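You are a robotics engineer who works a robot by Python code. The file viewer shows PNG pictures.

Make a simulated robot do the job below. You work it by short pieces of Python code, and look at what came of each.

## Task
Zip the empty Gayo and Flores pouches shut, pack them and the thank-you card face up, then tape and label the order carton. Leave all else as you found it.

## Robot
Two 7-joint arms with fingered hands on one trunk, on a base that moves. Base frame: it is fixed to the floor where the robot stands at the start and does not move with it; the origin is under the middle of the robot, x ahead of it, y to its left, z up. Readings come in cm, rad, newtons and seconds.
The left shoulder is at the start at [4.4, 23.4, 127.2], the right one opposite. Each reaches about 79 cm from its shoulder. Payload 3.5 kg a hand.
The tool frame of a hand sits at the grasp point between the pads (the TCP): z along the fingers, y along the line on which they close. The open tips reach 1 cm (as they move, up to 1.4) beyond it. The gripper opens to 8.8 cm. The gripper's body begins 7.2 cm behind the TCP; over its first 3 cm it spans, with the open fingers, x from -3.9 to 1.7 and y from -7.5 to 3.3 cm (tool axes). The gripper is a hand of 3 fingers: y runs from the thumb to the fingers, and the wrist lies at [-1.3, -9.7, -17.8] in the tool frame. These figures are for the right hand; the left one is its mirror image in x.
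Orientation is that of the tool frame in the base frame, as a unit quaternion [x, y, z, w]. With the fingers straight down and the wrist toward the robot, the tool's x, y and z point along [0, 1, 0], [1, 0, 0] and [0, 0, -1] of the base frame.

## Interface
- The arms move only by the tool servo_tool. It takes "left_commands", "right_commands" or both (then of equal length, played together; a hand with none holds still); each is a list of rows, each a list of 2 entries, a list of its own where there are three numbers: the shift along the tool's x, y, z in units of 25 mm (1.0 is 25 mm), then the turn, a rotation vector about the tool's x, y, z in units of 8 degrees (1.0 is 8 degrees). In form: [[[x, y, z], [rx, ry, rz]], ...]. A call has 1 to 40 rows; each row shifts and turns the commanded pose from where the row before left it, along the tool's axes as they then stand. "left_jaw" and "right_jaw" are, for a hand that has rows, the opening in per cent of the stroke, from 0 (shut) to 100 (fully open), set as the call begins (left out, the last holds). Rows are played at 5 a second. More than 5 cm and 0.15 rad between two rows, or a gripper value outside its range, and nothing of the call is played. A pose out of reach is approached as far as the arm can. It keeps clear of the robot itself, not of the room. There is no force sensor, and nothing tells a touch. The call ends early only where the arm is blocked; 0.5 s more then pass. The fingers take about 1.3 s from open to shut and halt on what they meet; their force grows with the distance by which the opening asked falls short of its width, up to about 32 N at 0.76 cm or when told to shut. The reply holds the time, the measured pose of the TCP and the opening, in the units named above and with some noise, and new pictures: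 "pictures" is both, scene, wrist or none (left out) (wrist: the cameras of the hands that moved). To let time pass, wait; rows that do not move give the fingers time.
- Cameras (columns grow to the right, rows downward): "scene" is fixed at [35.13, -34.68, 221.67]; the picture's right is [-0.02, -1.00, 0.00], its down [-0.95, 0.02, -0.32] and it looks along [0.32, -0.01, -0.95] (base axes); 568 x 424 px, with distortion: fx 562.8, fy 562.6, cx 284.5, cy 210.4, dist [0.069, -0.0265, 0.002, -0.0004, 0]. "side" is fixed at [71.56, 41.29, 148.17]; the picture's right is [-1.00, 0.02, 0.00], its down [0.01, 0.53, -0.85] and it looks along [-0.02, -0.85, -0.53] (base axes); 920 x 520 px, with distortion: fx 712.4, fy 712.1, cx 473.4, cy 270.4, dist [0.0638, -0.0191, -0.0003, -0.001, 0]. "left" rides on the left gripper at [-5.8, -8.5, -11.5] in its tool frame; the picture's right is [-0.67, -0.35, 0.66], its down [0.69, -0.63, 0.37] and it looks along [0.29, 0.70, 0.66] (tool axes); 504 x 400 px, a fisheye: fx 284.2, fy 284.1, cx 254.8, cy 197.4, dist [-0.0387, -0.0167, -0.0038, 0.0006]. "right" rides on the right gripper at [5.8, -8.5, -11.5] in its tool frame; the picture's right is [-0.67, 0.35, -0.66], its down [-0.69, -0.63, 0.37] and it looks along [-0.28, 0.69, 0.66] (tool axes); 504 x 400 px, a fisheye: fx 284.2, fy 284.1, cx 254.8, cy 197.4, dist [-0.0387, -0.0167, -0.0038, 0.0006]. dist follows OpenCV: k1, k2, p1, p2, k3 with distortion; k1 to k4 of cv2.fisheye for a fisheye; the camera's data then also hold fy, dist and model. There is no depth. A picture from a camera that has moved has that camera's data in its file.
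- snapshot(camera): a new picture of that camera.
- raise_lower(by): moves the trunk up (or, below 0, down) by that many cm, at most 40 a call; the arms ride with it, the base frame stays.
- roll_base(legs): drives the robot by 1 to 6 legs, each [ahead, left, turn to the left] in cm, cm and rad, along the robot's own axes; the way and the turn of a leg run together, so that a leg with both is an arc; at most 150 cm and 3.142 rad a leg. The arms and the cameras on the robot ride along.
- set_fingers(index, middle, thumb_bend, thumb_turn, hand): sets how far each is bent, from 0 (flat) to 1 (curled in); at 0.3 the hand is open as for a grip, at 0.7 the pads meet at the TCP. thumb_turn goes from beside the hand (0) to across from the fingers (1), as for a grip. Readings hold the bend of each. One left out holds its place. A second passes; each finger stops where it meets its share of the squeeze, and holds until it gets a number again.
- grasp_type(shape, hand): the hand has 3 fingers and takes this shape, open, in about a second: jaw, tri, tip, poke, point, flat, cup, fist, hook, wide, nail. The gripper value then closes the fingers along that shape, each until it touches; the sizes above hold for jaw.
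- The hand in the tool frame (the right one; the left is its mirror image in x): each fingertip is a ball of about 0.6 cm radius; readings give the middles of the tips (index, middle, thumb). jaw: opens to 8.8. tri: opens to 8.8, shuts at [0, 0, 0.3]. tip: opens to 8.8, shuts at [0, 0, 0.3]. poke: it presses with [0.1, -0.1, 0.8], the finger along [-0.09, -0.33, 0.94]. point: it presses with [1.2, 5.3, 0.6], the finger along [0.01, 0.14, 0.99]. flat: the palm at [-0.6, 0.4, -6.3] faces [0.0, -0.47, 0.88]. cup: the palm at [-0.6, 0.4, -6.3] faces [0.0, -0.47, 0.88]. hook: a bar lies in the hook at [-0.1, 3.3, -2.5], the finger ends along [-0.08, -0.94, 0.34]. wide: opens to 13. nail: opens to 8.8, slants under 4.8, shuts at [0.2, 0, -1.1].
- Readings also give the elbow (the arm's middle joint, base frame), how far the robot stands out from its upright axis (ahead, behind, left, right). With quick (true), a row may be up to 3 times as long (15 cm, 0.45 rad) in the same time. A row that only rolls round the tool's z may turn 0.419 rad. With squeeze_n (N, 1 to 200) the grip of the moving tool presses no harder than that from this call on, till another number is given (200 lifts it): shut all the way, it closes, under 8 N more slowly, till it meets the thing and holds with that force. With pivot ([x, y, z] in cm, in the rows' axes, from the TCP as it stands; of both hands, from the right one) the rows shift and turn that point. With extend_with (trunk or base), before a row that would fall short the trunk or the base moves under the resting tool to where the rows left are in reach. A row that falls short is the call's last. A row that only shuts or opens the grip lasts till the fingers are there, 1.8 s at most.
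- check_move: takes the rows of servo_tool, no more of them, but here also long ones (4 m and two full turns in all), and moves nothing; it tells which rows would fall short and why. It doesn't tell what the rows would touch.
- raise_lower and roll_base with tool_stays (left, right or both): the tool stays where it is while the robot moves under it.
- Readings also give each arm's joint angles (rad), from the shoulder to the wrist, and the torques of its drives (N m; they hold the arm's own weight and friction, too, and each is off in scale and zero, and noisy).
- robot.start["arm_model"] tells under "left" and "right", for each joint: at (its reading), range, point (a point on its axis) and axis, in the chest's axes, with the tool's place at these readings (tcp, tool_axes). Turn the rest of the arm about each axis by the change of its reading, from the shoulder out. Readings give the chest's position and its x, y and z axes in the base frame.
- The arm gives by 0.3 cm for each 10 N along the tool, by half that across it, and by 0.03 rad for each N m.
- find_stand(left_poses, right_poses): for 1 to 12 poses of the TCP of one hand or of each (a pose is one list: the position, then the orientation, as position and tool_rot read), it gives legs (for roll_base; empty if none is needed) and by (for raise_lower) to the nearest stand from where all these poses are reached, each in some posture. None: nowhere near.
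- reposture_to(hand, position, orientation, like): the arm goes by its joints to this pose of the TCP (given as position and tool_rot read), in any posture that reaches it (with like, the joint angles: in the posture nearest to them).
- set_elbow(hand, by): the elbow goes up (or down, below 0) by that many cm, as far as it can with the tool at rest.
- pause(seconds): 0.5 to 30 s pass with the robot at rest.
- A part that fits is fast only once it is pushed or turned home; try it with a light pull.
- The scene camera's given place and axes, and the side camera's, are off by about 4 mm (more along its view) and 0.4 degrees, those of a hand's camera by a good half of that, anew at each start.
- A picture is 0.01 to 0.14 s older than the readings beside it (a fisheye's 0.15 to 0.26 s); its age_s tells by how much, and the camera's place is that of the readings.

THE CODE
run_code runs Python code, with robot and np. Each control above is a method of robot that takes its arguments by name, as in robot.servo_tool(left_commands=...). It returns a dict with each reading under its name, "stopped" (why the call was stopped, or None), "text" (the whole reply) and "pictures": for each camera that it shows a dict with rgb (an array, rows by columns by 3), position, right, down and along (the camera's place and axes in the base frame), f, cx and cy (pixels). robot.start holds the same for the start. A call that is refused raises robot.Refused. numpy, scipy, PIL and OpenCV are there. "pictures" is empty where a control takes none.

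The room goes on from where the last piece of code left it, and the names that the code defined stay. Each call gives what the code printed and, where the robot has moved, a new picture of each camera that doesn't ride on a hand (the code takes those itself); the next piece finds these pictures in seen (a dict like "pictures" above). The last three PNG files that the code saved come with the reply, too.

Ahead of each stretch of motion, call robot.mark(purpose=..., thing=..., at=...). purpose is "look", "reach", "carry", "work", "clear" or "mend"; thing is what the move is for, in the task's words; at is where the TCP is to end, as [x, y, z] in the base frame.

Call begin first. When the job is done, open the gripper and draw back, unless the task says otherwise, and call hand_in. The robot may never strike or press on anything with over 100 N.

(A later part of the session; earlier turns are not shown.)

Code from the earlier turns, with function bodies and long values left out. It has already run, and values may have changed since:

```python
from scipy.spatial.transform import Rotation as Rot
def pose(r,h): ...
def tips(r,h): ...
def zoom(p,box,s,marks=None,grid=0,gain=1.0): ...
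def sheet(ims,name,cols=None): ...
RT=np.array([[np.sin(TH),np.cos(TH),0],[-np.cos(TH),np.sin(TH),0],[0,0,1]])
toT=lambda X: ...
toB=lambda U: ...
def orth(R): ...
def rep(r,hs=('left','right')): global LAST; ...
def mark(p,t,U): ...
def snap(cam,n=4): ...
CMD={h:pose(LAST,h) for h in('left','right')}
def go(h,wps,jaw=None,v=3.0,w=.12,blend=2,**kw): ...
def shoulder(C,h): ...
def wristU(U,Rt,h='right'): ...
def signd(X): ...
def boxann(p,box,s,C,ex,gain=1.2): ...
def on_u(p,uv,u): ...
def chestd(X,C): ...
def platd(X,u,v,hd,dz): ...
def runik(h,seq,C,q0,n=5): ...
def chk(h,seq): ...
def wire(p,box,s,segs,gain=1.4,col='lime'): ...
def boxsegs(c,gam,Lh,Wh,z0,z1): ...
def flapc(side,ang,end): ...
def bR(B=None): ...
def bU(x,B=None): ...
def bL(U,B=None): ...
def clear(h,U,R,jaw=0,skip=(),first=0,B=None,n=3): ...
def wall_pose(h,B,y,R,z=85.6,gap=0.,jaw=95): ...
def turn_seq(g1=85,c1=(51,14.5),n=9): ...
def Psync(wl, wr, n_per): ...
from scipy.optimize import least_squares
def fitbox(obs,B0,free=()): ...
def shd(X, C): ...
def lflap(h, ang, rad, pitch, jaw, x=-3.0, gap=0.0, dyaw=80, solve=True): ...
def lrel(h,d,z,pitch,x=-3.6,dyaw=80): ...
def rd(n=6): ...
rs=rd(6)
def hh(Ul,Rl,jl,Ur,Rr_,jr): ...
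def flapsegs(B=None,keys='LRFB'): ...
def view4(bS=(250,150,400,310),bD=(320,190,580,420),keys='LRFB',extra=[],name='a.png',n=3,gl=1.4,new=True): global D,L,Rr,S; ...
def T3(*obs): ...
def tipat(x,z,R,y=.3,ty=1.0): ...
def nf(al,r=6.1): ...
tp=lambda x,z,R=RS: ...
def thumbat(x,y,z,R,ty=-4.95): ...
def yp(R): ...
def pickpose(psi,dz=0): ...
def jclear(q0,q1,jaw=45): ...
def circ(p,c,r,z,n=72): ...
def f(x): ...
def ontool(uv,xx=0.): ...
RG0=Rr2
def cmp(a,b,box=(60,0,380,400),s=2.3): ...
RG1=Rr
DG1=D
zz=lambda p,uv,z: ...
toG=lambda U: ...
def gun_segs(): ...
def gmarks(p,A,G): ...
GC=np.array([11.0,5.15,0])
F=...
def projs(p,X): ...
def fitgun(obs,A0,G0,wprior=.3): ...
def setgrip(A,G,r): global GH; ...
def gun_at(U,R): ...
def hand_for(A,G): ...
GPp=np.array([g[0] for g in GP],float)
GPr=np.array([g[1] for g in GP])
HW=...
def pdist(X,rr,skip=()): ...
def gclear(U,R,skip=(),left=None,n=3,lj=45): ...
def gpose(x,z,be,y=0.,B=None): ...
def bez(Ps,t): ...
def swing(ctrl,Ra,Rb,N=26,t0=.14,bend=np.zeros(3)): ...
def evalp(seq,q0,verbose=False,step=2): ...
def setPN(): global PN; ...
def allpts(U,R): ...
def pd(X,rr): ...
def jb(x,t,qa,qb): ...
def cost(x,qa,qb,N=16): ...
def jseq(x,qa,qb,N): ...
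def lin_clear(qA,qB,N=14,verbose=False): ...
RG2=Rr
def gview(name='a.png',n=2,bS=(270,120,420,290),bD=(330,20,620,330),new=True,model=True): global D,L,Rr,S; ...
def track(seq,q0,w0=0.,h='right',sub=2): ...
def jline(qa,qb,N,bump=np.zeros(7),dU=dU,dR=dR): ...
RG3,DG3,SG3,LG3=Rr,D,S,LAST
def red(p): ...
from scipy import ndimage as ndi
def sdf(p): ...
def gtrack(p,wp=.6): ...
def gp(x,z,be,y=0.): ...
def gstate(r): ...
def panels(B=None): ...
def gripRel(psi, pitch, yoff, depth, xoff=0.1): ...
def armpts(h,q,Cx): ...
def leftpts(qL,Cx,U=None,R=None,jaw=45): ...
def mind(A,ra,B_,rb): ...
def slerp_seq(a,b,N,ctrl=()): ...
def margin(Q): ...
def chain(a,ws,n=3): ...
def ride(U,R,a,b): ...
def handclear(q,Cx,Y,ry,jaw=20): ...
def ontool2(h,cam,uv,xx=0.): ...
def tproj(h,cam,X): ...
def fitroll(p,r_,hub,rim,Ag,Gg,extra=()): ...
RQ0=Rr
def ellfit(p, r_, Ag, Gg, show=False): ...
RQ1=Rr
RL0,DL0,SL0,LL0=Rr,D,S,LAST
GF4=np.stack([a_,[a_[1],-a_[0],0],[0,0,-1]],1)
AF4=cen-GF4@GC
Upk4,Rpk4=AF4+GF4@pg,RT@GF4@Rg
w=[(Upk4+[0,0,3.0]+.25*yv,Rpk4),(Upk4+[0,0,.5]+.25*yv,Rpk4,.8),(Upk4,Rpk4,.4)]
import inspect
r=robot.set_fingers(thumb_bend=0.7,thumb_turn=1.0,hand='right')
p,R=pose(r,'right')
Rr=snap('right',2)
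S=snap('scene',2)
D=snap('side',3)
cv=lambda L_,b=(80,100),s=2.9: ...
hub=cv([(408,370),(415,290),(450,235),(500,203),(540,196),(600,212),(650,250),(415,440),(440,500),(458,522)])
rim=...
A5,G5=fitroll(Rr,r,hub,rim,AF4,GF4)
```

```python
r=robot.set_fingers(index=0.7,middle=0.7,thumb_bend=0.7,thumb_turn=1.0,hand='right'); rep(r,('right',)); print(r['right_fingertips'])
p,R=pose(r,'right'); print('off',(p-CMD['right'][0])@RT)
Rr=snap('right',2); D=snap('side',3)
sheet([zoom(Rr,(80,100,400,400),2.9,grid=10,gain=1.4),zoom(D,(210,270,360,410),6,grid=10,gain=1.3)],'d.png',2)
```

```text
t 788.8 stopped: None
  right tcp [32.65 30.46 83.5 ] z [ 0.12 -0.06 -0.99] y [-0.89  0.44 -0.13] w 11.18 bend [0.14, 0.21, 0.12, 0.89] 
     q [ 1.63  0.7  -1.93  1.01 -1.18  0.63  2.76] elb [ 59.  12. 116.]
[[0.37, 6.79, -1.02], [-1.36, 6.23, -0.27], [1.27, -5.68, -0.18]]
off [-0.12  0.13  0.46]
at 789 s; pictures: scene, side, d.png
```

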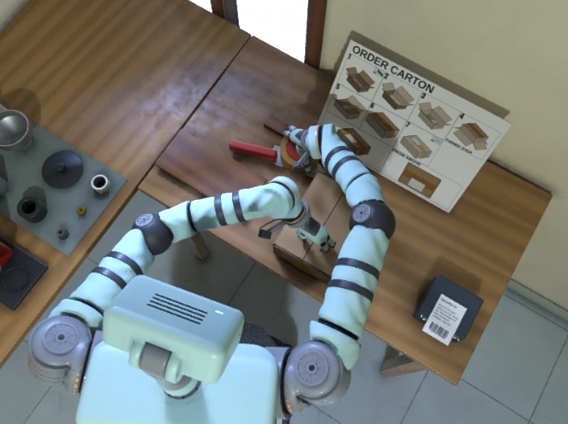

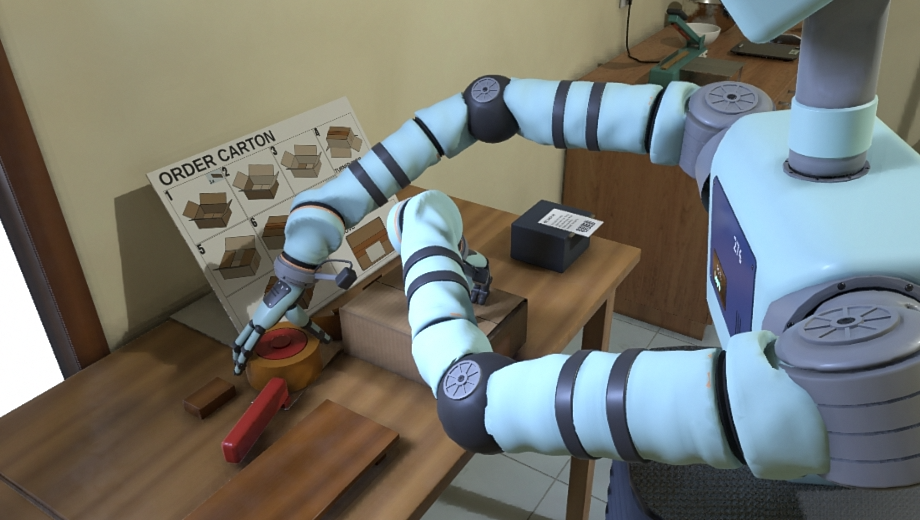

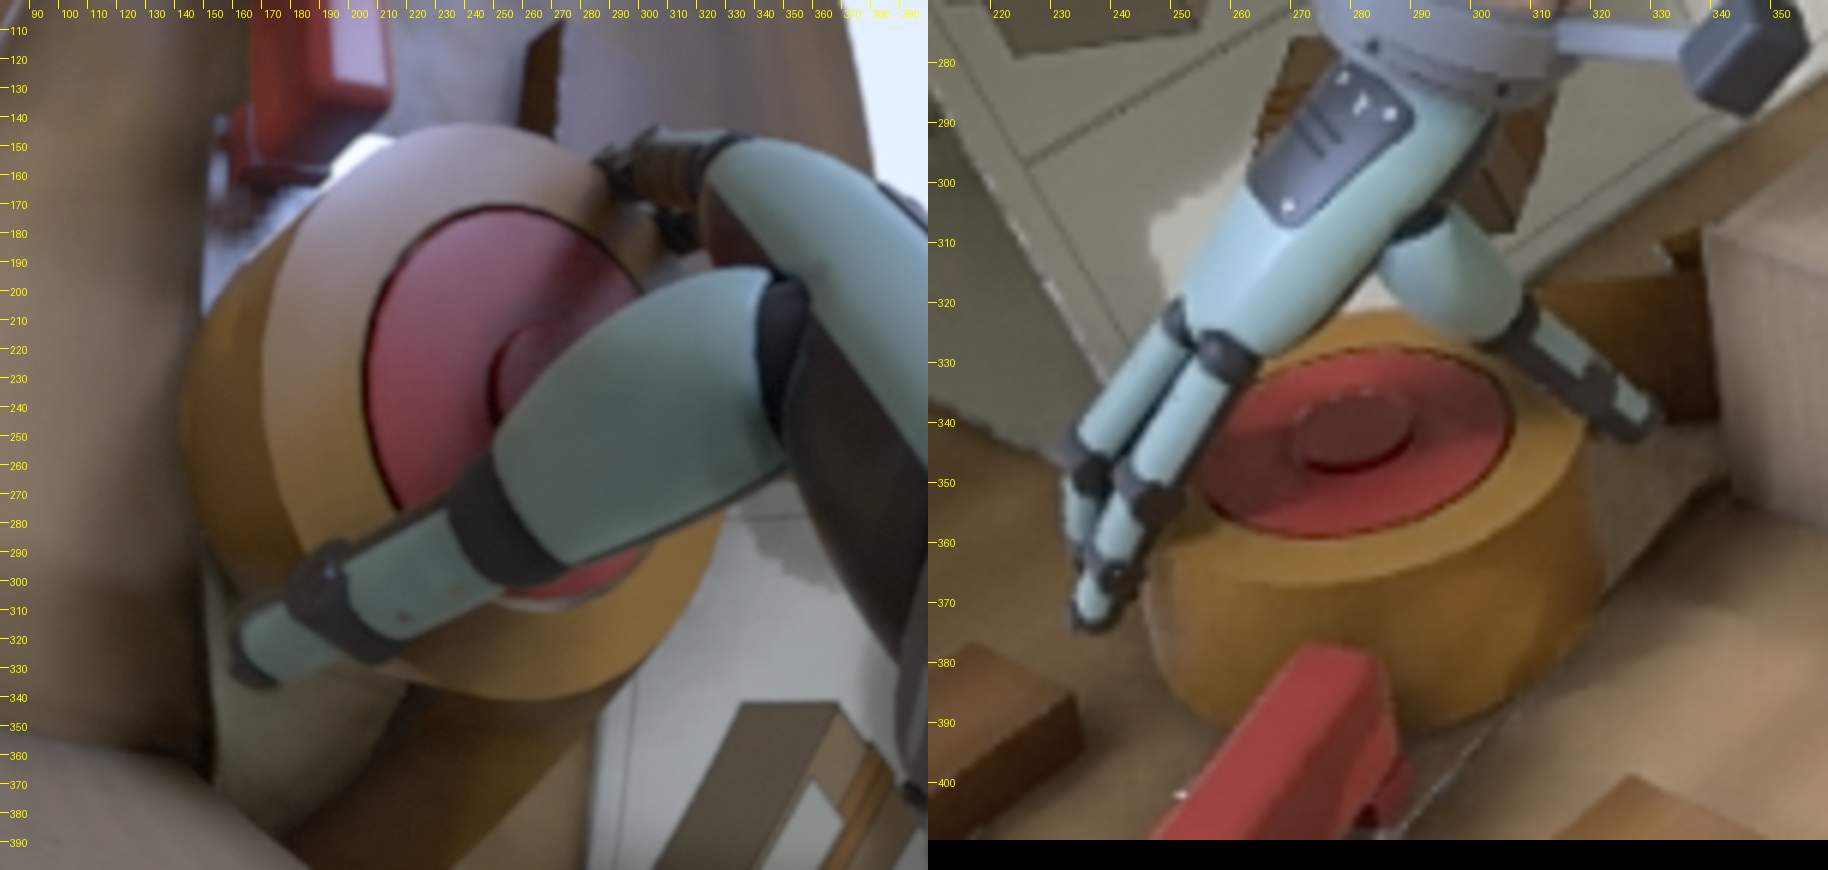

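```python
print({k:np.array(v) for k,v in F.items() if np.array(v).shape==(3,)})
pT,RTl=pose(r,'right')
def toolpt(p,uv,x,pT,Rl):
    f=lambda yz: projs(p,toT(pT+Rl@np.array([x,yz[0],yz[1]]))[None])[0]-uv
    s=least_squares(f,[0,0]); return s.x
cvD=lambda x,y:np.array([210+(x-928+.5)/6-.5,270+(y+.5)/6-.5])
pc=toB([32.5,30.29,83.17])
print('state c')
for n,xy,x in [('iMCP',(1228,360),.5),('iPIP',(1140,495),.5),('iDIP',(1102,572),.5),('itip',(1097,610),.49),('tbase',(1420,230),0),('tMCP',(1512,325),.15),('tIP',(1590,392),.2),('ttip',(1625,412),.23)]:
    print(n,toolpt(D,cvD(*xy),x,pc,RTl).round(2))
print('state d')
for n,xy,x in [('iMCP',(1228,357),.5),('iPIP',(1155,497),.5),('iDIP',(1112,570),.4),('itip',(1095,610),.37),('tbase',(1420,225),0),('tMCP',(1512,320),.8),('tIP',(1592,385),1.1),('ttip',(1637,415),1.27)]:
    print(n,toolpt(D,cvD(*xy),x,pT,RTl).round(2))
print(projs(D,toT(tips(r,'right')[0])[None]),cvD(1095,610),projs(D,toT(tips(r,'right')[2])[None]),cvD(1637,415))
```

```text
{'pc1': array([18.1 ,  0.38,  2.6 ]), 'pc2': array([18.5 ,  5.86,  2.6 ]), 'h1': array([16.85,  2.7 , -1.6 ]), 'h2': array([16.58,  1.06,  2.55]), 'h3': array([29.36,  0.13,  1.5 ]), 'rt': array([ 0. ,  0. , -2.5]), 'rb': array([0. , 0. , 2.5]), 'hend': array([28.7 ,  0.55, -1.7 ])}
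state c
iMCP [ 2.49 -6.46]
iPIP [ 5.34 -3.92]
iDIP [ 6.74 -2.33]
itip [ 7.15 -1.36]
tbase [-2.6  -7.33]
tMCP [-3.91 -3.8 ]
tIP [-5.18 -0.98]
ttip [-5.84  0.03]
state d
iMCP [ 2.55 -6.05]
iPIP [ 5.15 -3.21]
iDIP [ 6.61 -1.69]
itip [ 7.28 -0.79]
tbase [-2.57 -6.99]
tMCP [-3.76 -3.93]
tIP [-5.04 -1.36]
ttip [-5.83 -0.06]
[[240.34 368.53]] [237.42 371.25] [[326.62 338.58]] [327.75 338.75]
at 789 s; pictures: none, as the robot has not moved
```

```python
pics={k:v for k,v in globals().items() if isinstance(v,dict) and 'rgb' in v}
print([(k,v.get('cam'),np.round(toT(v['position']),0).tolist() if v.get('cam') in('right','left') else '') for k,v in pics.items()])
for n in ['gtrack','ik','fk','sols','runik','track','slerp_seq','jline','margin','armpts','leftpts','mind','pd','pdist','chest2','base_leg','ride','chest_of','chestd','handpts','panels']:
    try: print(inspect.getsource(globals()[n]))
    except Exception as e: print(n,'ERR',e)
```

```text
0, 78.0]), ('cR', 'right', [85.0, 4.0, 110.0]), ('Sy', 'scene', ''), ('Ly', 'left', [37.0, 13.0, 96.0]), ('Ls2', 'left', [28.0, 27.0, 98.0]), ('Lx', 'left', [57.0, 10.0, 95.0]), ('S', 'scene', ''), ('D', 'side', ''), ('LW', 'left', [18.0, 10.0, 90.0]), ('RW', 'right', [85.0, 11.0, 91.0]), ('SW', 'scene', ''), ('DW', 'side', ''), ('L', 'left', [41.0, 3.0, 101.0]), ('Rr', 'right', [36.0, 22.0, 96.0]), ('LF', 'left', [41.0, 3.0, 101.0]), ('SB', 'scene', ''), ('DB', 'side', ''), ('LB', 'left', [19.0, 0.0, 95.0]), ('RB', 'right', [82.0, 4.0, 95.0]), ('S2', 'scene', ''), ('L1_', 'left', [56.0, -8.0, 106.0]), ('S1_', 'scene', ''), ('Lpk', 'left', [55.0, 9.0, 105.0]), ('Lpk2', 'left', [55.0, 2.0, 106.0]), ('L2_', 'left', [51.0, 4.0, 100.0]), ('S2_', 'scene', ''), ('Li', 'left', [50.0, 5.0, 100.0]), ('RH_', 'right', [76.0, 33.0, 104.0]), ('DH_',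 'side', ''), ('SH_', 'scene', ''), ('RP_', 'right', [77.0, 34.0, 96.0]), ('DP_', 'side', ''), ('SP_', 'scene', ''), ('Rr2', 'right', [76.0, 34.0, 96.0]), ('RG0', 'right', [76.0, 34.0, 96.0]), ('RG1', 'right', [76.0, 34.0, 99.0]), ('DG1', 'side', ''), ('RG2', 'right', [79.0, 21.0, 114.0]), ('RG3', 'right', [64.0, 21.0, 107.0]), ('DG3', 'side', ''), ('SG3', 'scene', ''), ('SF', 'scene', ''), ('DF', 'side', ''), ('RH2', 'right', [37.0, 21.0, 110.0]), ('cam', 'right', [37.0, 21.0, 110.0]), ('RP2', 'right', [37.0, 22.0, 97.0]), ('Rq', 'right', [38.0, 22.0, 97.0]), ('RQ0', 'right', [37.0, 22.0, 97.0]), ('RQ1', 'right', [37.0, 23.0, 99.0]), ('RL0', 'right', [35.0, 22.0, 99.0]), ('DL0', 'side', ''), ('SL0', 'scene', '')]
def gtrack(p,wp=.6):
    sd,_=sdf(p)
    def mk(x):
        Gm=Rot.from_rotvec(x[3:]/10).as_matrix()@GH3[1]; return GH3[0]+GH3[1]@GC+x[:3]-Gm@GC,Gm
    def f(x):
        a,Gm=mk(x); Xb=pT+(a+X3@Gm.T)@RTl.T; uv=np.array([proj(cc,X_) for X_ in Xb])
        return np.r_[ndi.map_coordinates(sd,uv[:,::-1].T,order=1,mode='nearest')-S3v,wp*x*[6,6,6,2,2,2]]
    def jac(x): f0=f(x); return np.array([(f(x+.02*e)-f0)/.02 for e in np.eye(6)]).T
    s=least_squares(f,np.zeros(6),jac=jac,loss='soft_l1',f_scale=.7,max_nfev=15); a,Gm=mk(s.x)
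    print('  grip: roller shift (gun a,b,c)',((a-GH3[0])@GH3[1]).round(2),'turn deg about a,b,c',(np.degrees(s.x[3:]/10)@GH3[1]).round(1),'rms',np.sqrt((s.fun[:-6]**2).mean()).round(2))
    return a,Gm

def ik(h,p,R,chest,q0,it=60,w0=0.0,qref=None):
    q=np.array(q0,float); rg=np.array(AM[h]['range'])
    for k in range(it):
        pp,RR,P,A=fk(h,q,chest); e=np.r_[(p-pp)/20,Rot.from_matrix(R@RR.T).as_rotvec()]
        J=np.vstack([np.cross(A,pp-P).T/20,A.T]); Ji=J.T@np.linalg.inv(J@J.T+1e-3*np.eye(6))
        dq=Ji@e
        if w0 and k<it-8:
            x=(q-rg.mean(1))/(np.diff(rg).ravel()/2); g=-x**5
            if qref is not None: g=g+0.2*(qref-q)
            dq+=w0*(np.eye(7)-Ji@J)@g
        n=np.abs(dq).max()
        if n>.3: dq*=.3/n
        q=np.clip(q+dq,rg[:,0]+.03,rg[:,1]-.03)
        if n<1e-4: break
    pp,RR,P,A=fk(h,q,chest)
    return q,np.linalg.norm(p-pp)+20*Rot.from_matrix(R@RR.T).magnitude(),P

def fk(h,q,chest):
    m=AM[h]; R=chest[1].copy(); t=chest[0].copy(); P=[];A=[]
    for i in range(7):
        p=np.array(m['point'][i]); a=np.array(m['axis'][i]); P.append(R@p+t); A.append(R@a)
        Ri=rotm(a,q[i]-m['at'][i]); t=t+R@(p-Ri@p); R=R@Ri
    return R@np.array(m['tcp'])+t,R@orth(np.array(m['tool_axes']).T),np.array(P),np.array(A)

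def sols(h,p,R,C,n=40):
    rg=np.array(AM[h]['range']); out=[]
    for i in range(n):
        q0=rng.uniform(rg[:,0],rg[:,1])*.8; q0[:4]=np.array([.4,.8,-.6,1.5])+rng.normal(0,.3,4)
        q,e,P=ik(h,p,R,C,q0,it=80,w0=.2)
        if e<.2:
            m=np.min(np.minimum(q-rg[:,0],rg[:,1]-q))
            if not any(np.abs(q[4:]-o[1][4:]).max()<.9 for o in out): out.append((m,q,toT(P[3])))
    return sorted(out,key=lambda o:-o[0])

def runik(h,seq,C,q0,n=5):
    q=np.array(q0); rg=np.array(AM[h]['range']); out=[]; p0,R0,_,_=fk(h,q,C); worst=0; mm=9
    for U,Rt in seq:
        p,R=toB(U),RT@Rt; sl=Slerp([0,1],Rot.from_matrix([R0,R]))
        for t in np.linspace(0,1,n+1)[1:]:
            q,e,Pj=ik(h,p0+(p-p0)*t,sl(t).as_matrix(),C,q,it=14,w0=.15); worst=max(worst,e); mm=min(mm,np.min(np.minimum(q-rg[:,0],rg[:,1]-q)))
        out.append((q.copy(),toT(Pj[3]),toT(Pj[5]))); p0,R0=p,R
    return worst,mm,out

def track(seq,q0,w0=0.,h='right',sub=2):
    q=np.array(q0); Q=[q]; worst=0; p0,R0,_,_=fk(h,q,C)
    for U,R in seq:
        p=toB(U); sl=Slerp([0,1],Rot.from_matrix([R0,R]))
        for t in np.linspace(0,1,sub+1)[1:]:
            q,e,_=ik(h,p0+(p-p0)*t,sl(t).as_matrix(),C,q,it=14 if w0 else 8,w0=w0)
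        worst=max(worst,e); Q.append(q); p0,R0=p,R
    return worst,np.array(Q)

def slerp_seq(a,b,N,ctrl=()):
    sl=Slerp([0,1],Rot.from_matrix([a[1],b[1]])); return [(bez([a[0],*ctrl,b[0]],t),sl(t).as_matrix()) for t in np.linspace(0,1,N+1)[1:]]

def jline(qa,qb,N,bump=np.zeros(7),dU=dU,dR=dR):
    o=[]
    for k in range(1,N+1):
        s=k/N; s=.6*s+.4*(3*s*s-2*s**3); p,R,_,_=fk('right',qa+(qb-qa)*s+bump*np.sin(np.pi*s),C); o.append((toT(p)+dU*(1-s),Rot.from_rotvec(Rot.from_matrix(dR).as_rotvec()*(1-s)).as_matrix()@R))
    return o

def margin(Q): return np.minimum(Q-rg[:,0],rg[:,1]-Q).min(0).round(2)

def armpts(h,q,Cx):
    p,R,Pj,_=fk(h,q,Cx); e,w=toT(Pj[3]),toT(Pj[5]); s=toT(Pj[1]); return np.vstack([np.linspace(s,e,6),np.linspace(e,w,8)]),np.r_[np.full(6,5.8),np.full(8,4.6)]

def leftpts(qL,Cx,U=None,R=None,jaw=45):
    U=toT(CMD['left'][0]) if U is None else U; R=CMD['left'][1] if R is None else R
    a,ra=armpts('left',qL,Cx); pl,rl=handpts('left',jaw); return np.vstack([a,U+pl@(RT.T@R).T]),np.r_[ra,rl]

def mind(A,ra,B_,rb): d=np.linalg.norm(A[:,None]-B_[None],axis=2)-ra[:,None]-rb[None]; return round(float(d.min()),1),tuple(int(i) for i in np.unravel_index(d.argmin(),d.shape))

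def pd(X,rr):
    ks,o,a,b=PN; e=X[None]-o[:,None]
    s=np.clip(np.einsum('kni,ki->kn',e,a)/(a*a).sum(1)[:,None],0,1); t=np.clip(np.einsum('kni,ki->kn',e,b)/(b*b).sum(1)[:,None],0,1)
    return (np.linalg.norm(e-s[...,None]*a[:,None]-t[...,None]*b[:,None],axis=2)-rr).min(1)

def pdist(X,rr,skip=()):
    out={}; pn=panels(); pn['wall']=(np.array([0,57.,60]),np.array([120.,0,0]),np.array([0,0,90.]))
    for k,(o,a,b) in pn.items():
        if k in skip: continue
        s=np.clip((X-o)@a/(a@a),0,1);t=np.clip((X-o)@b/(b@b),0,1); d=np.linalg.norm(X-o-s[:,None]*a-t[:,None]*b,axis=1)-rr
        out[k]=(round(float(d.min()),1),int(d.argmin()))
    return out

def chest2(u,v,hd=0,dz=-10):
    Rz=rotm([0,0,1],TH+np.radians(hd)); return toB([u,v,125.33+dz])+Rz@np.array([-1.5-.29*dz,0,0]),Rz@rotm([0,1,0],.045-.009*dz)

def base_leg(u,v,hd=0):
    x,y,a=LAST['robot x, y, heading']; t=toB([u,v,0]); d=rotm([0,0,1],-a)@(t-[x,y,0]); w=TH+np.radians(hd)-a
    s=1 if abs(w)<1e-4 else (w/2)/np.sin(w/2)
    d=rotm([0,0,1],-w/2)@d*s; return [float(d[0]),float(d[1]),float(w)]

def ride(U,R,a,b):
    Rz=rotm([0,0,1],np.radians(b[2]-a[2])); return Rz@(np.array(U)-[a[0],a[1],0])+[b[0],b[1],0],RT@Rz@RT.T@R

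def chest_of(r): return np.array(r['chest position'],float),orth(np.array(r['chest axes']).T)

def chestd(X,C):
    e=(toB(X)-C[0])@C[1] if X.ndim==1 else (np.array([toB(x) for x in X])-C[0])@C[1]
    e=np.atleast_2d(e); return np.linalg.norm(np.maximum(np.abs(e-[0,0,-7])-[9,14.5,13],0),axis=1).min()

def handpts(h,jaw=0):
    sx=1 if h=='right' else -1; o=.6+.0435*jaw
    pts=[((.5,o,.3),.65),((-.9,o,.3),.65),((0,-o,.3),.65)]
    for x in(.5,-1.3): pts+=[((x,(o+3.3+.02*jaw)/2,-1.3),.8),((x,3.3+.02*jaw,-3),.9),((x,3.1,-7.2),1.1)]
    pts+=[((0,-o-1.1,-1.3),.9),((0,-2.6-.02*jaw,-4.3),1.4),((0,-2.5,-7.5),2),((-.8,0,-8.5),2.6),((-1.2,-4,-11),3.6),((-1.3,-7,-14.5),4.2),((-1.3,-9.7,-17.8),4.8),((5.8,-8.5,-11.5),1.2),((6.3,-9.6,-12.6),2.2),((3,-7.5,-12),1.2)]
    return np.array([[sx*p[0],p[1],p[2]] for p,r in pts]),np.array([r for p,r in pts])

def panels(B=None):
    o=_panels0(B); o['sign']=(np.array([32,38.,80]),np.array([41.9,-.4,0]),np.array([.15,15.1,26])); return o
at 789 s; pictures: none, as the robot has not moved
```

```python
ims=[zoom(x,(130,120,380,380),2.4,grid=20,gain=1.4) for x in (RG0,RG1,RG2,RG3,RQ0,RQ1)]
sheet(ims,'a.png',3)
pp=projs(DG1,np.array([[86,34,86.]]))[0]; print(pp)
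sheet([zoom(DG1,(int(pp[0])-50,int(pp[1])-55,int(pp[0])+50,int(pp[1])+35),9,grid=10,gain=1.3),zoom(DG3,(330,120,560,330),3.9,grid=20,gain=1.3),zoom(DL0,(210,260,360,400),6,grid=10,gain=1.3),zoom(RL0,(130,120,380,380),3.2,grid=20,gain=1.4)],'b.png',2)
```

```text
[464.78 195.05]
at 789 s; pictures: a.png, b.png
```

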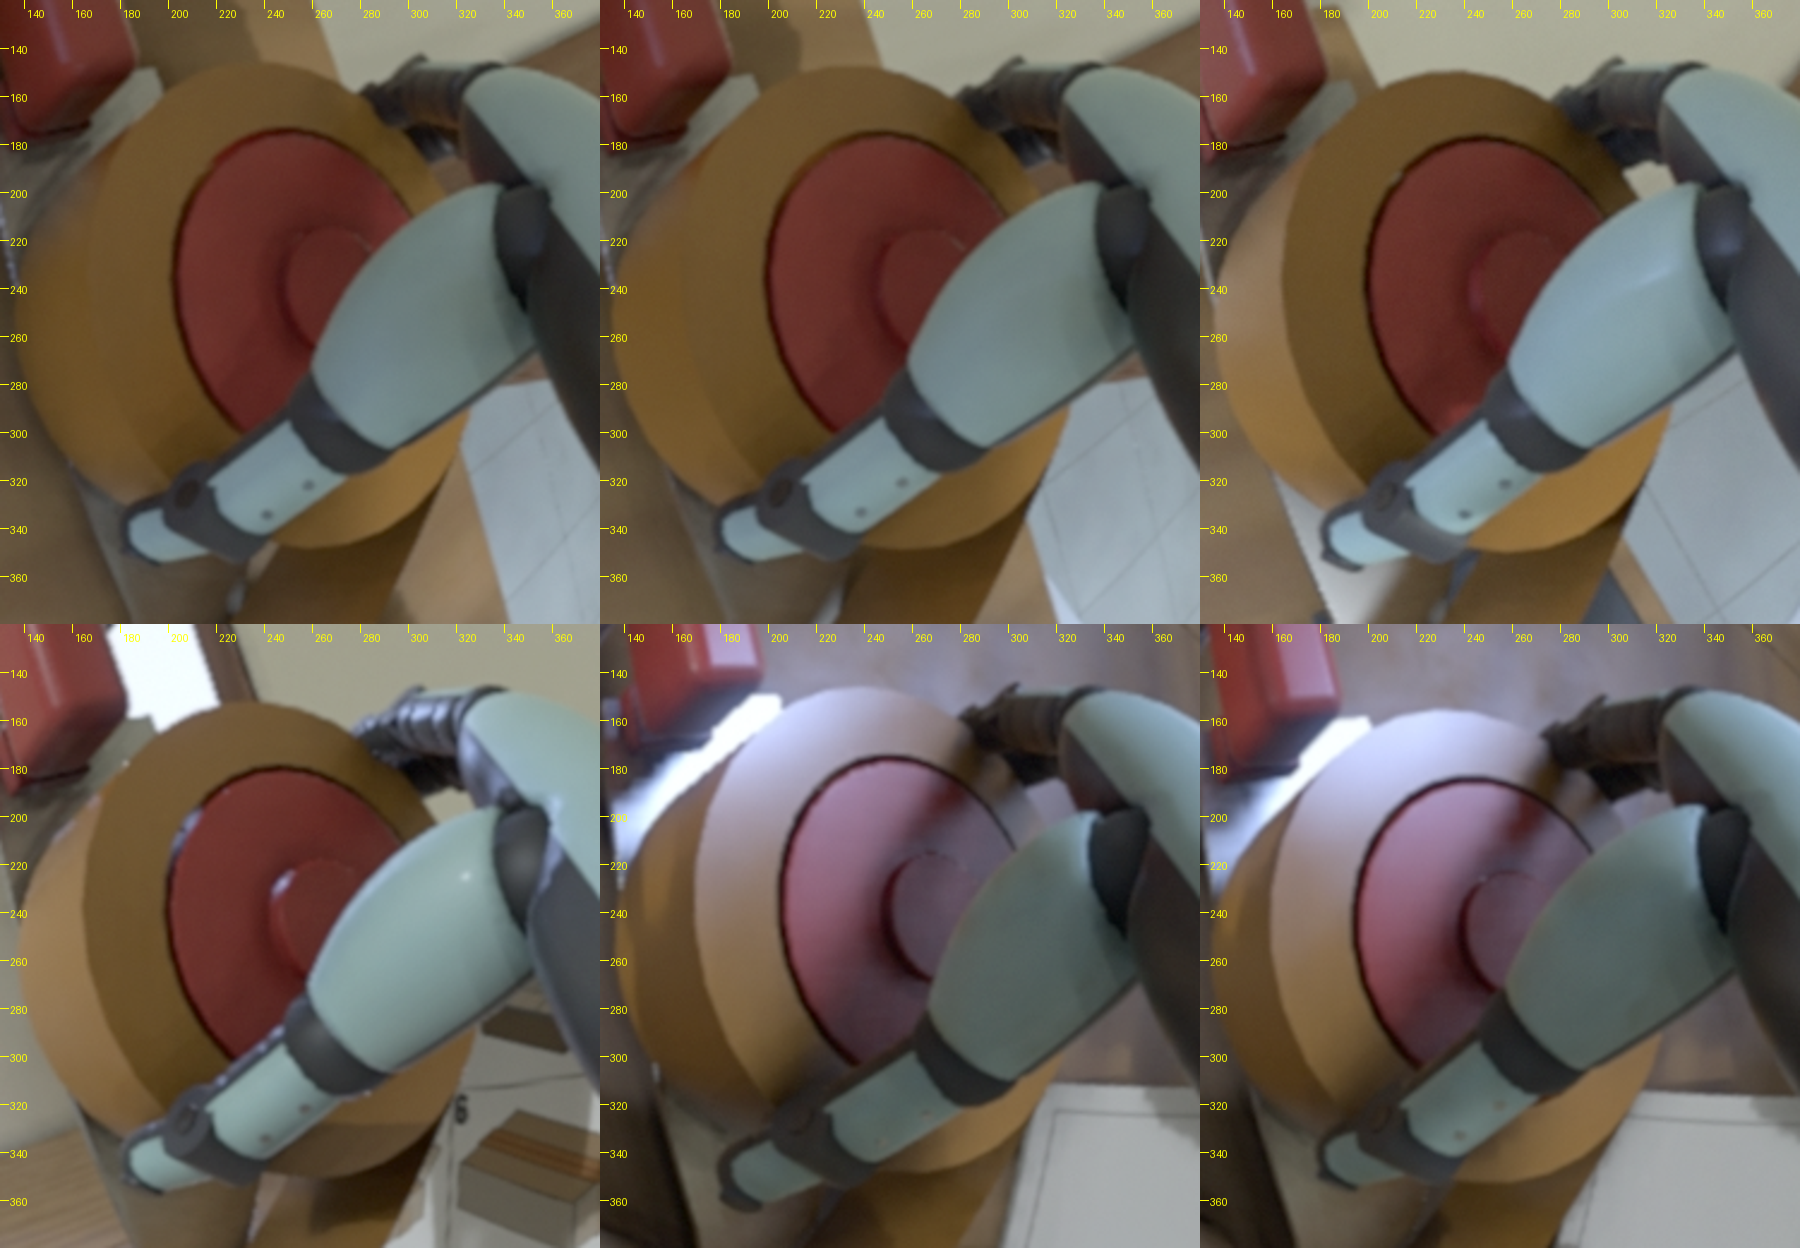

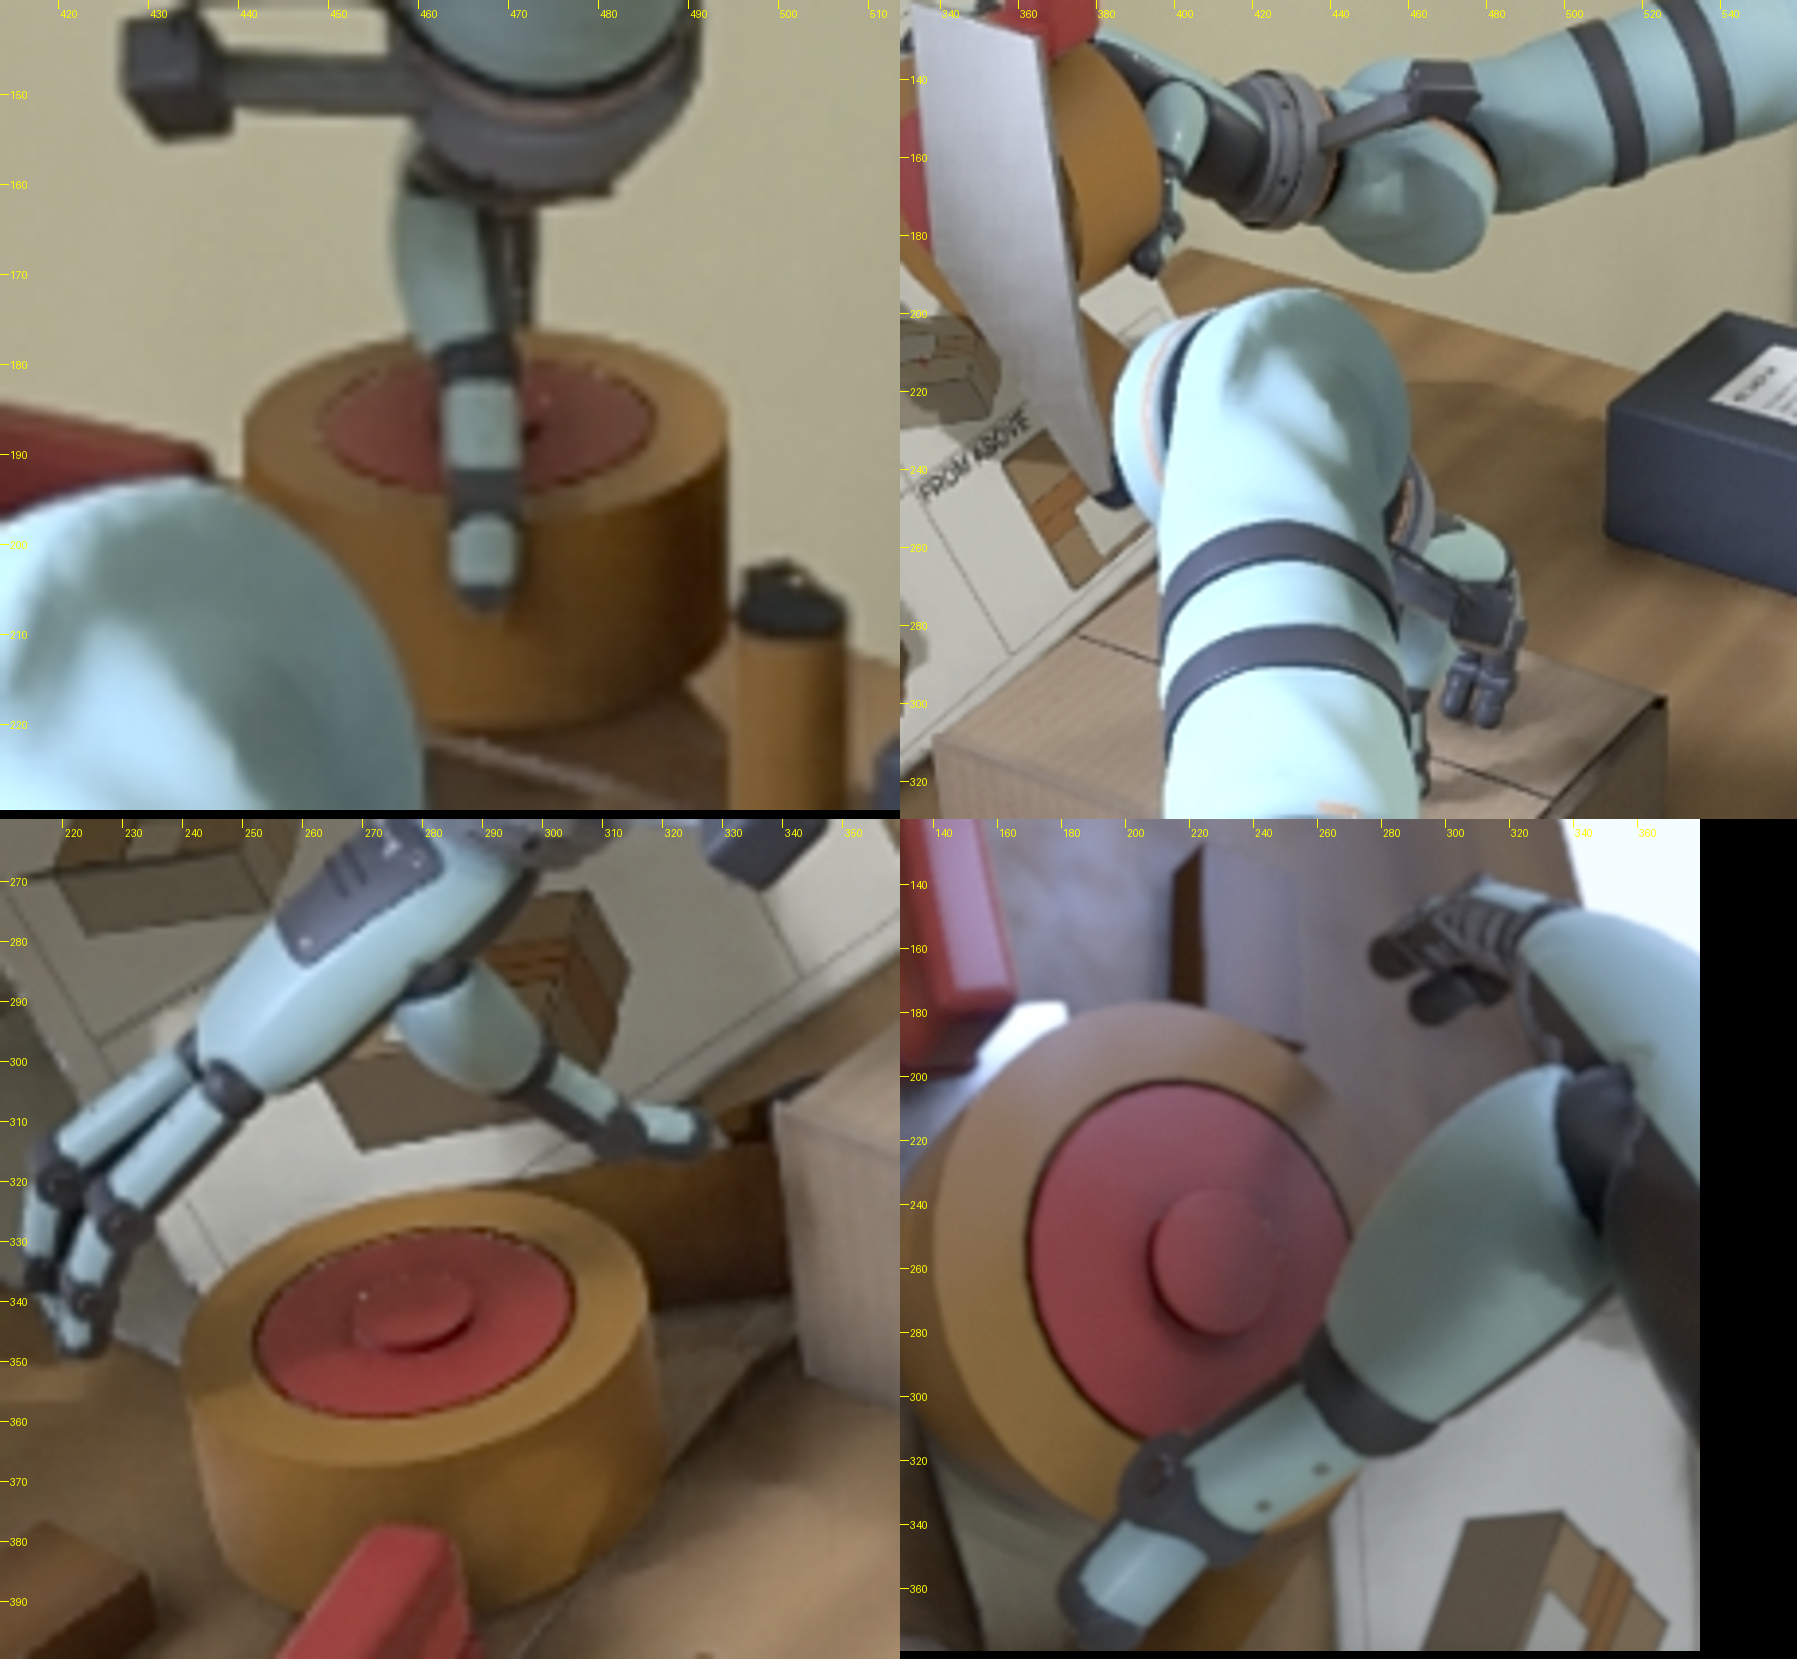

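```python
def fakeR(p):
    # tool pose from the right camera's data
    Rc0=np.array([[-0.67,0.35,-0.66],[-0.69,-0.63,0.37],[-0.28,0.69,0.66]]).T
    pT,Rl=pose(r,'right'); M=Rl.T@np.array([Rr['right'],Rr['down'],Rr['along']]).T; o=(np.array(Rr['position'])-pT)@Rl
    Rn=orth(np.array([p['right'],p['down'],p['along']]).T@M.T); pn=np.array(p['position'])-Rn@o
    return {'right_position':pn,'right_tool_rot':Rot.from_matrix(Rn).as_quat()}
def hubpts(p,guess):
    # darkest point across the hub's edge, near the guessed points
    g=ndi.gaussian_filter(p['rgb'].astype(float).sum(2),.6); c=np.mean(guess,0); out=[]
    for u in guess:
        d=np.array(u)-c; d/=np.linalg.norm(d); t=np.linspace(-5,5,101); X=np.array(u)+t[:,None]*d
        out.append(X[ndi.map_coordinates(g,X[:,::-1].T,order=1).argmin()])
    return out
def guessgun(rr_):
    p,R=pose(rr_,'right'); U,Rg=gripRel(52,96,.2,1.8); Rt=RT.T@R; G=Rt@Rg.T; return toT(p)-G@U,G
cva=lambda L_,ox,oy:[(130+(x-ox+.5)/2.4-.5,120+(y-oy+.5)/2.4-.5) for x,y in L_]
r0=fakeR(RG0); r3=fakeR(RG3)
h0=cva([(175,280),(180,220),(205,170),(245,138),(290,129),(340,142),(385,178),(410,212),(185,345),(210,395),(240,430)],0,0)
m0=cva([(95,200),(125,130),(180,82),(260,62),(330,78),(92,330),(120,420),(290,546),(350,543),(410,520),(450,470),(467,420)],0,0)
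print('first grip, closed'); Ax,Gx=fitroll(RG0,r0,hubpts(RG0,h0),m0,*guessgun(r0))
h3=cva([(168,915),(174,855),(198,808),(238,776),(283,767),(333,778),(378,812),(405,848),(178,980),(205,1030),(235,1058)],0,624)
m3=cva([(84,900),(95,820),(130,755),(185,715),(250,702),(320,720),(365,752),(92,990),(130,1075),(290,1178),(350,1175),(410,1145),(455,1090),(475,1030)],0,624)
print('first grip, upright'); Ay,Gy=fitroll(RG3,r3,hubpts(RG3,h3),m3,*guessgun(r3))
hub=cv([(366,375),(374,300),(408,245),(455,213),(500,205),(560,217),(610,255),(640,292),(375,450),(398,508),(530,607),(600,590),(648,550)])
rim=cv([(262,370),(270,280),(305,205),(360,152),(420,128),(480,124),(540,135),(590,162),(275,480),(310,565),(450,692),(530,700),(610,675),(680,615),(725,520)])
print('now'); A5,G5=fitroll(Rr,r,hubpts(Rr,hub),rim,A5,G5); print(A5,A5+G5@(GC+[0,0,-2.35]),G5)
```

```text
first grip, closed
face centre [ 0.06 -0.2  -1.8 ] axis [0.01 0.07 1.  ] rim at thumb [ 0.07 -5.48 -1.44] at fingers [ 0.06  5.09 -2.17] rms 1.18
first grip, upright
face centre [-0.04 -0.29 -1.53] axis [-0.03  0.03  1.  ] rim at thumb [-0.04 -5.58 -1.37] at fingers [-0.03  5.01 -1.69] rms 1.24
now
face centre [ 0.03  0.29 -1.61] axis [0.01 0.13 0.99] rim at thumb [ 0.04 -4.96 -0.94] at fingers [ 0.03  5.55 -2.28] rms 1.77
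[43.41 25.98 82.77] [32.19 30.66 85.06] [[-1.   -0.04 -0.  ]
 [-0.04  1.   -0.01]
 [ 0.   -0.01 -1.  ]]
at 789 s; pictures: none, as the robot has not moved
```

```python
r=robot.grasp_type(shape='wide',hand='right'); rep(r,('right',)); print(r['right_fingertips'])
Rr=snap('right',2); D=snap('side',3); S=snap('scene',3)
sheet([zoom(Rr,(60,0,400,400),2.3,grid=20,gain=1.4,marks=gmarks(Rr,A5,G5)[::2]),zoom(D,(200,270,380,470),4.6,grid=10,gain=1.3,marks=gmarks(D,A5,G5)[::2]),zoom(S,(220,110,350,200),7,grid=10,gain=1.3,marks=gmarks(S,A5,G5)[::2])],'c.png',2)
```

```text
t 789.9 stopped: None
  right tcp [32.52 30.3  83.23] z [ 0.12 -0.06 -0.99] y [-0.89  0.44 -0.13] w 9.53 bend [0.05, 0.18, 0.12, 0.94] 
     q [ 1.63  0.7  -1.93  1.01 -1.18  0.62  2.78] elb [ 59.  12. 116.]
[[0.43, 7.43, -1.48], [-1.38, 6.69, -0.58], [0.89, -6.23, -0.57]]
at 791 s; pictures: scene, side, c.png
```

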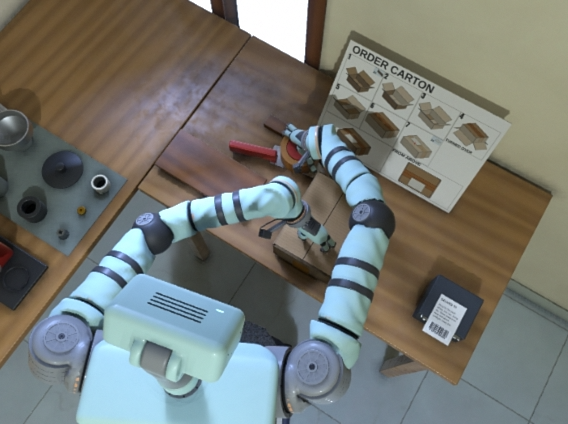

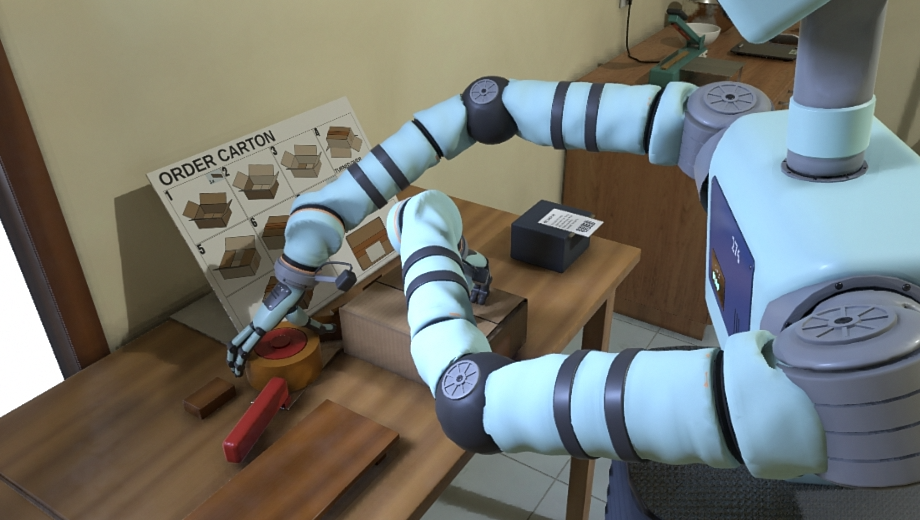

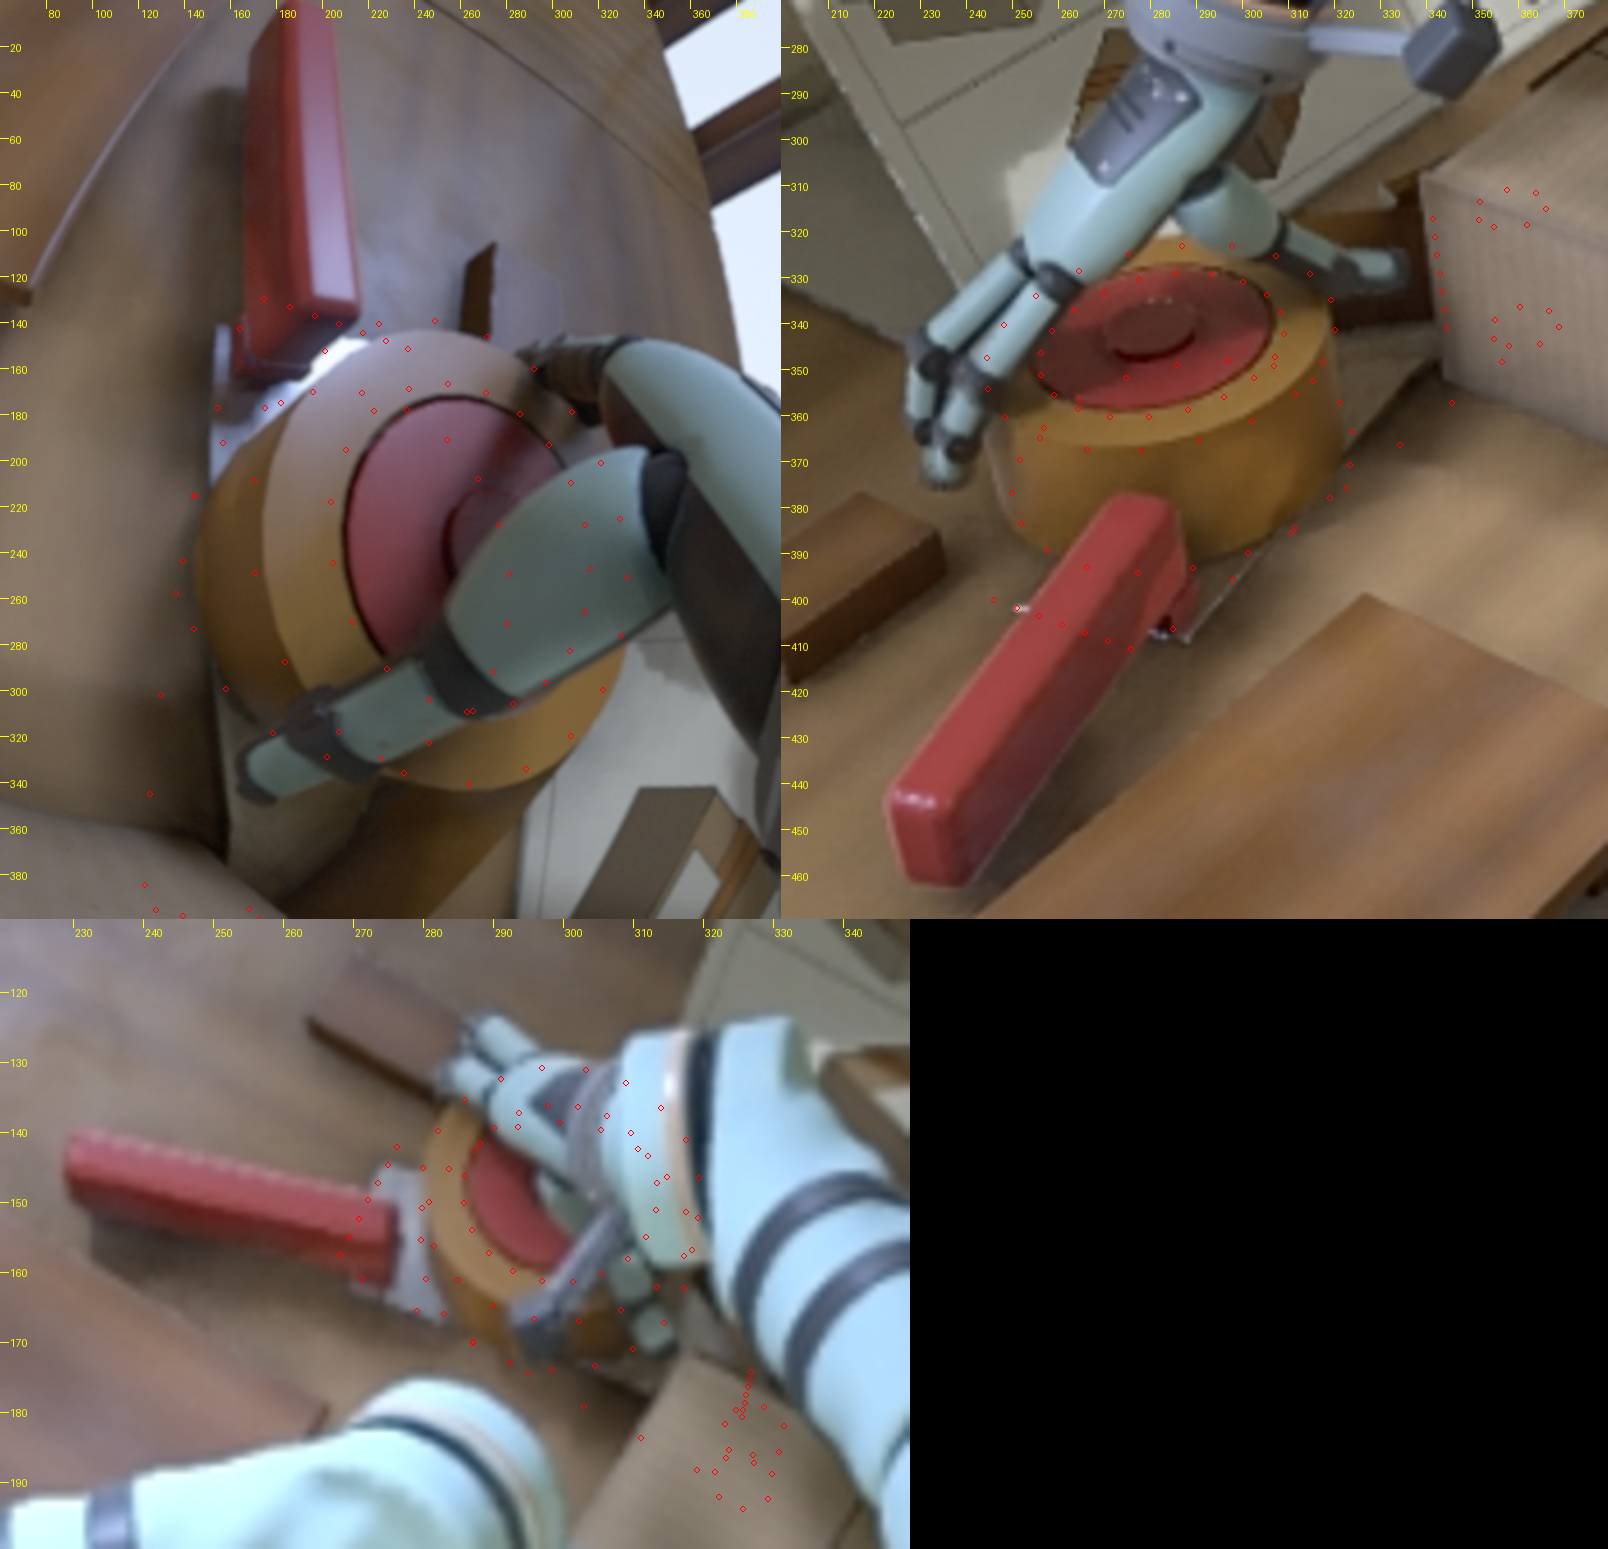

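```python
rs=robot.snapshot(camera='right'); print(rs.get('right_fingertips'),rs.get('right_width'),rs.get('right_bend'),rs.get('right_shape'),toT(rs['right_position']))
Rr=snap('right',2); D=snap('side',3)
sheet([zoom(Rr,(120,100,400,380),3.3,grid=10,gain=1.4),zoom(D,(210,270,360,420),6,grid=10,gain=1.3)],'d.png',2)
```

```text
Traceback (most recent call last):
  File "code300", line 1, in <module>
    rs=robot.snapshot(camera='right'); print(rs.get('right_fingertips'),rs.get('right_width'),rs.get('right_bend'),rs.get('right_shape'),toT(rs['right_position']))
                                                                                                                                             ~~^^^^^^^^^^^^^^^^^^
KeyError: 'right_position'
at 793 s; pictures: none, as the robot has not moved
```

```python
r=robot.pause(seconds=.5); rep(r,('right',)); print(r['right_fingertips'],r['right_shape'])
Rr=snap('right',2); D=snap('side',3); S=snap('scene',3)
sheet([zoom(Rr,(120,100,400,380),3.3,grid=10,gain=1.4),zoom(D,(210,270,360,420),6,grid=10,gain=1.3)],'d.png',2)
```

```text
t 796.1 stopped: None
  right tcp [32.55 30.29 83.02] z [ 0.12 -0.06 -0.99] y [-0.89  0.44 -0.14] w 12.98 bend [0.13, 0.15, 0.0, 1.0] 
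     q [ 1.63  0.69 -1.94  1.01 -1.18  0.62  2.78] elb [ 59.  12. 116.]
[[0.49, 7.11, -1.31], [-0.87, 7.04, -1.07], [-0.08, -7.06, -1.32]] wide
at 797 s; pictures: scene, side, d.png
```

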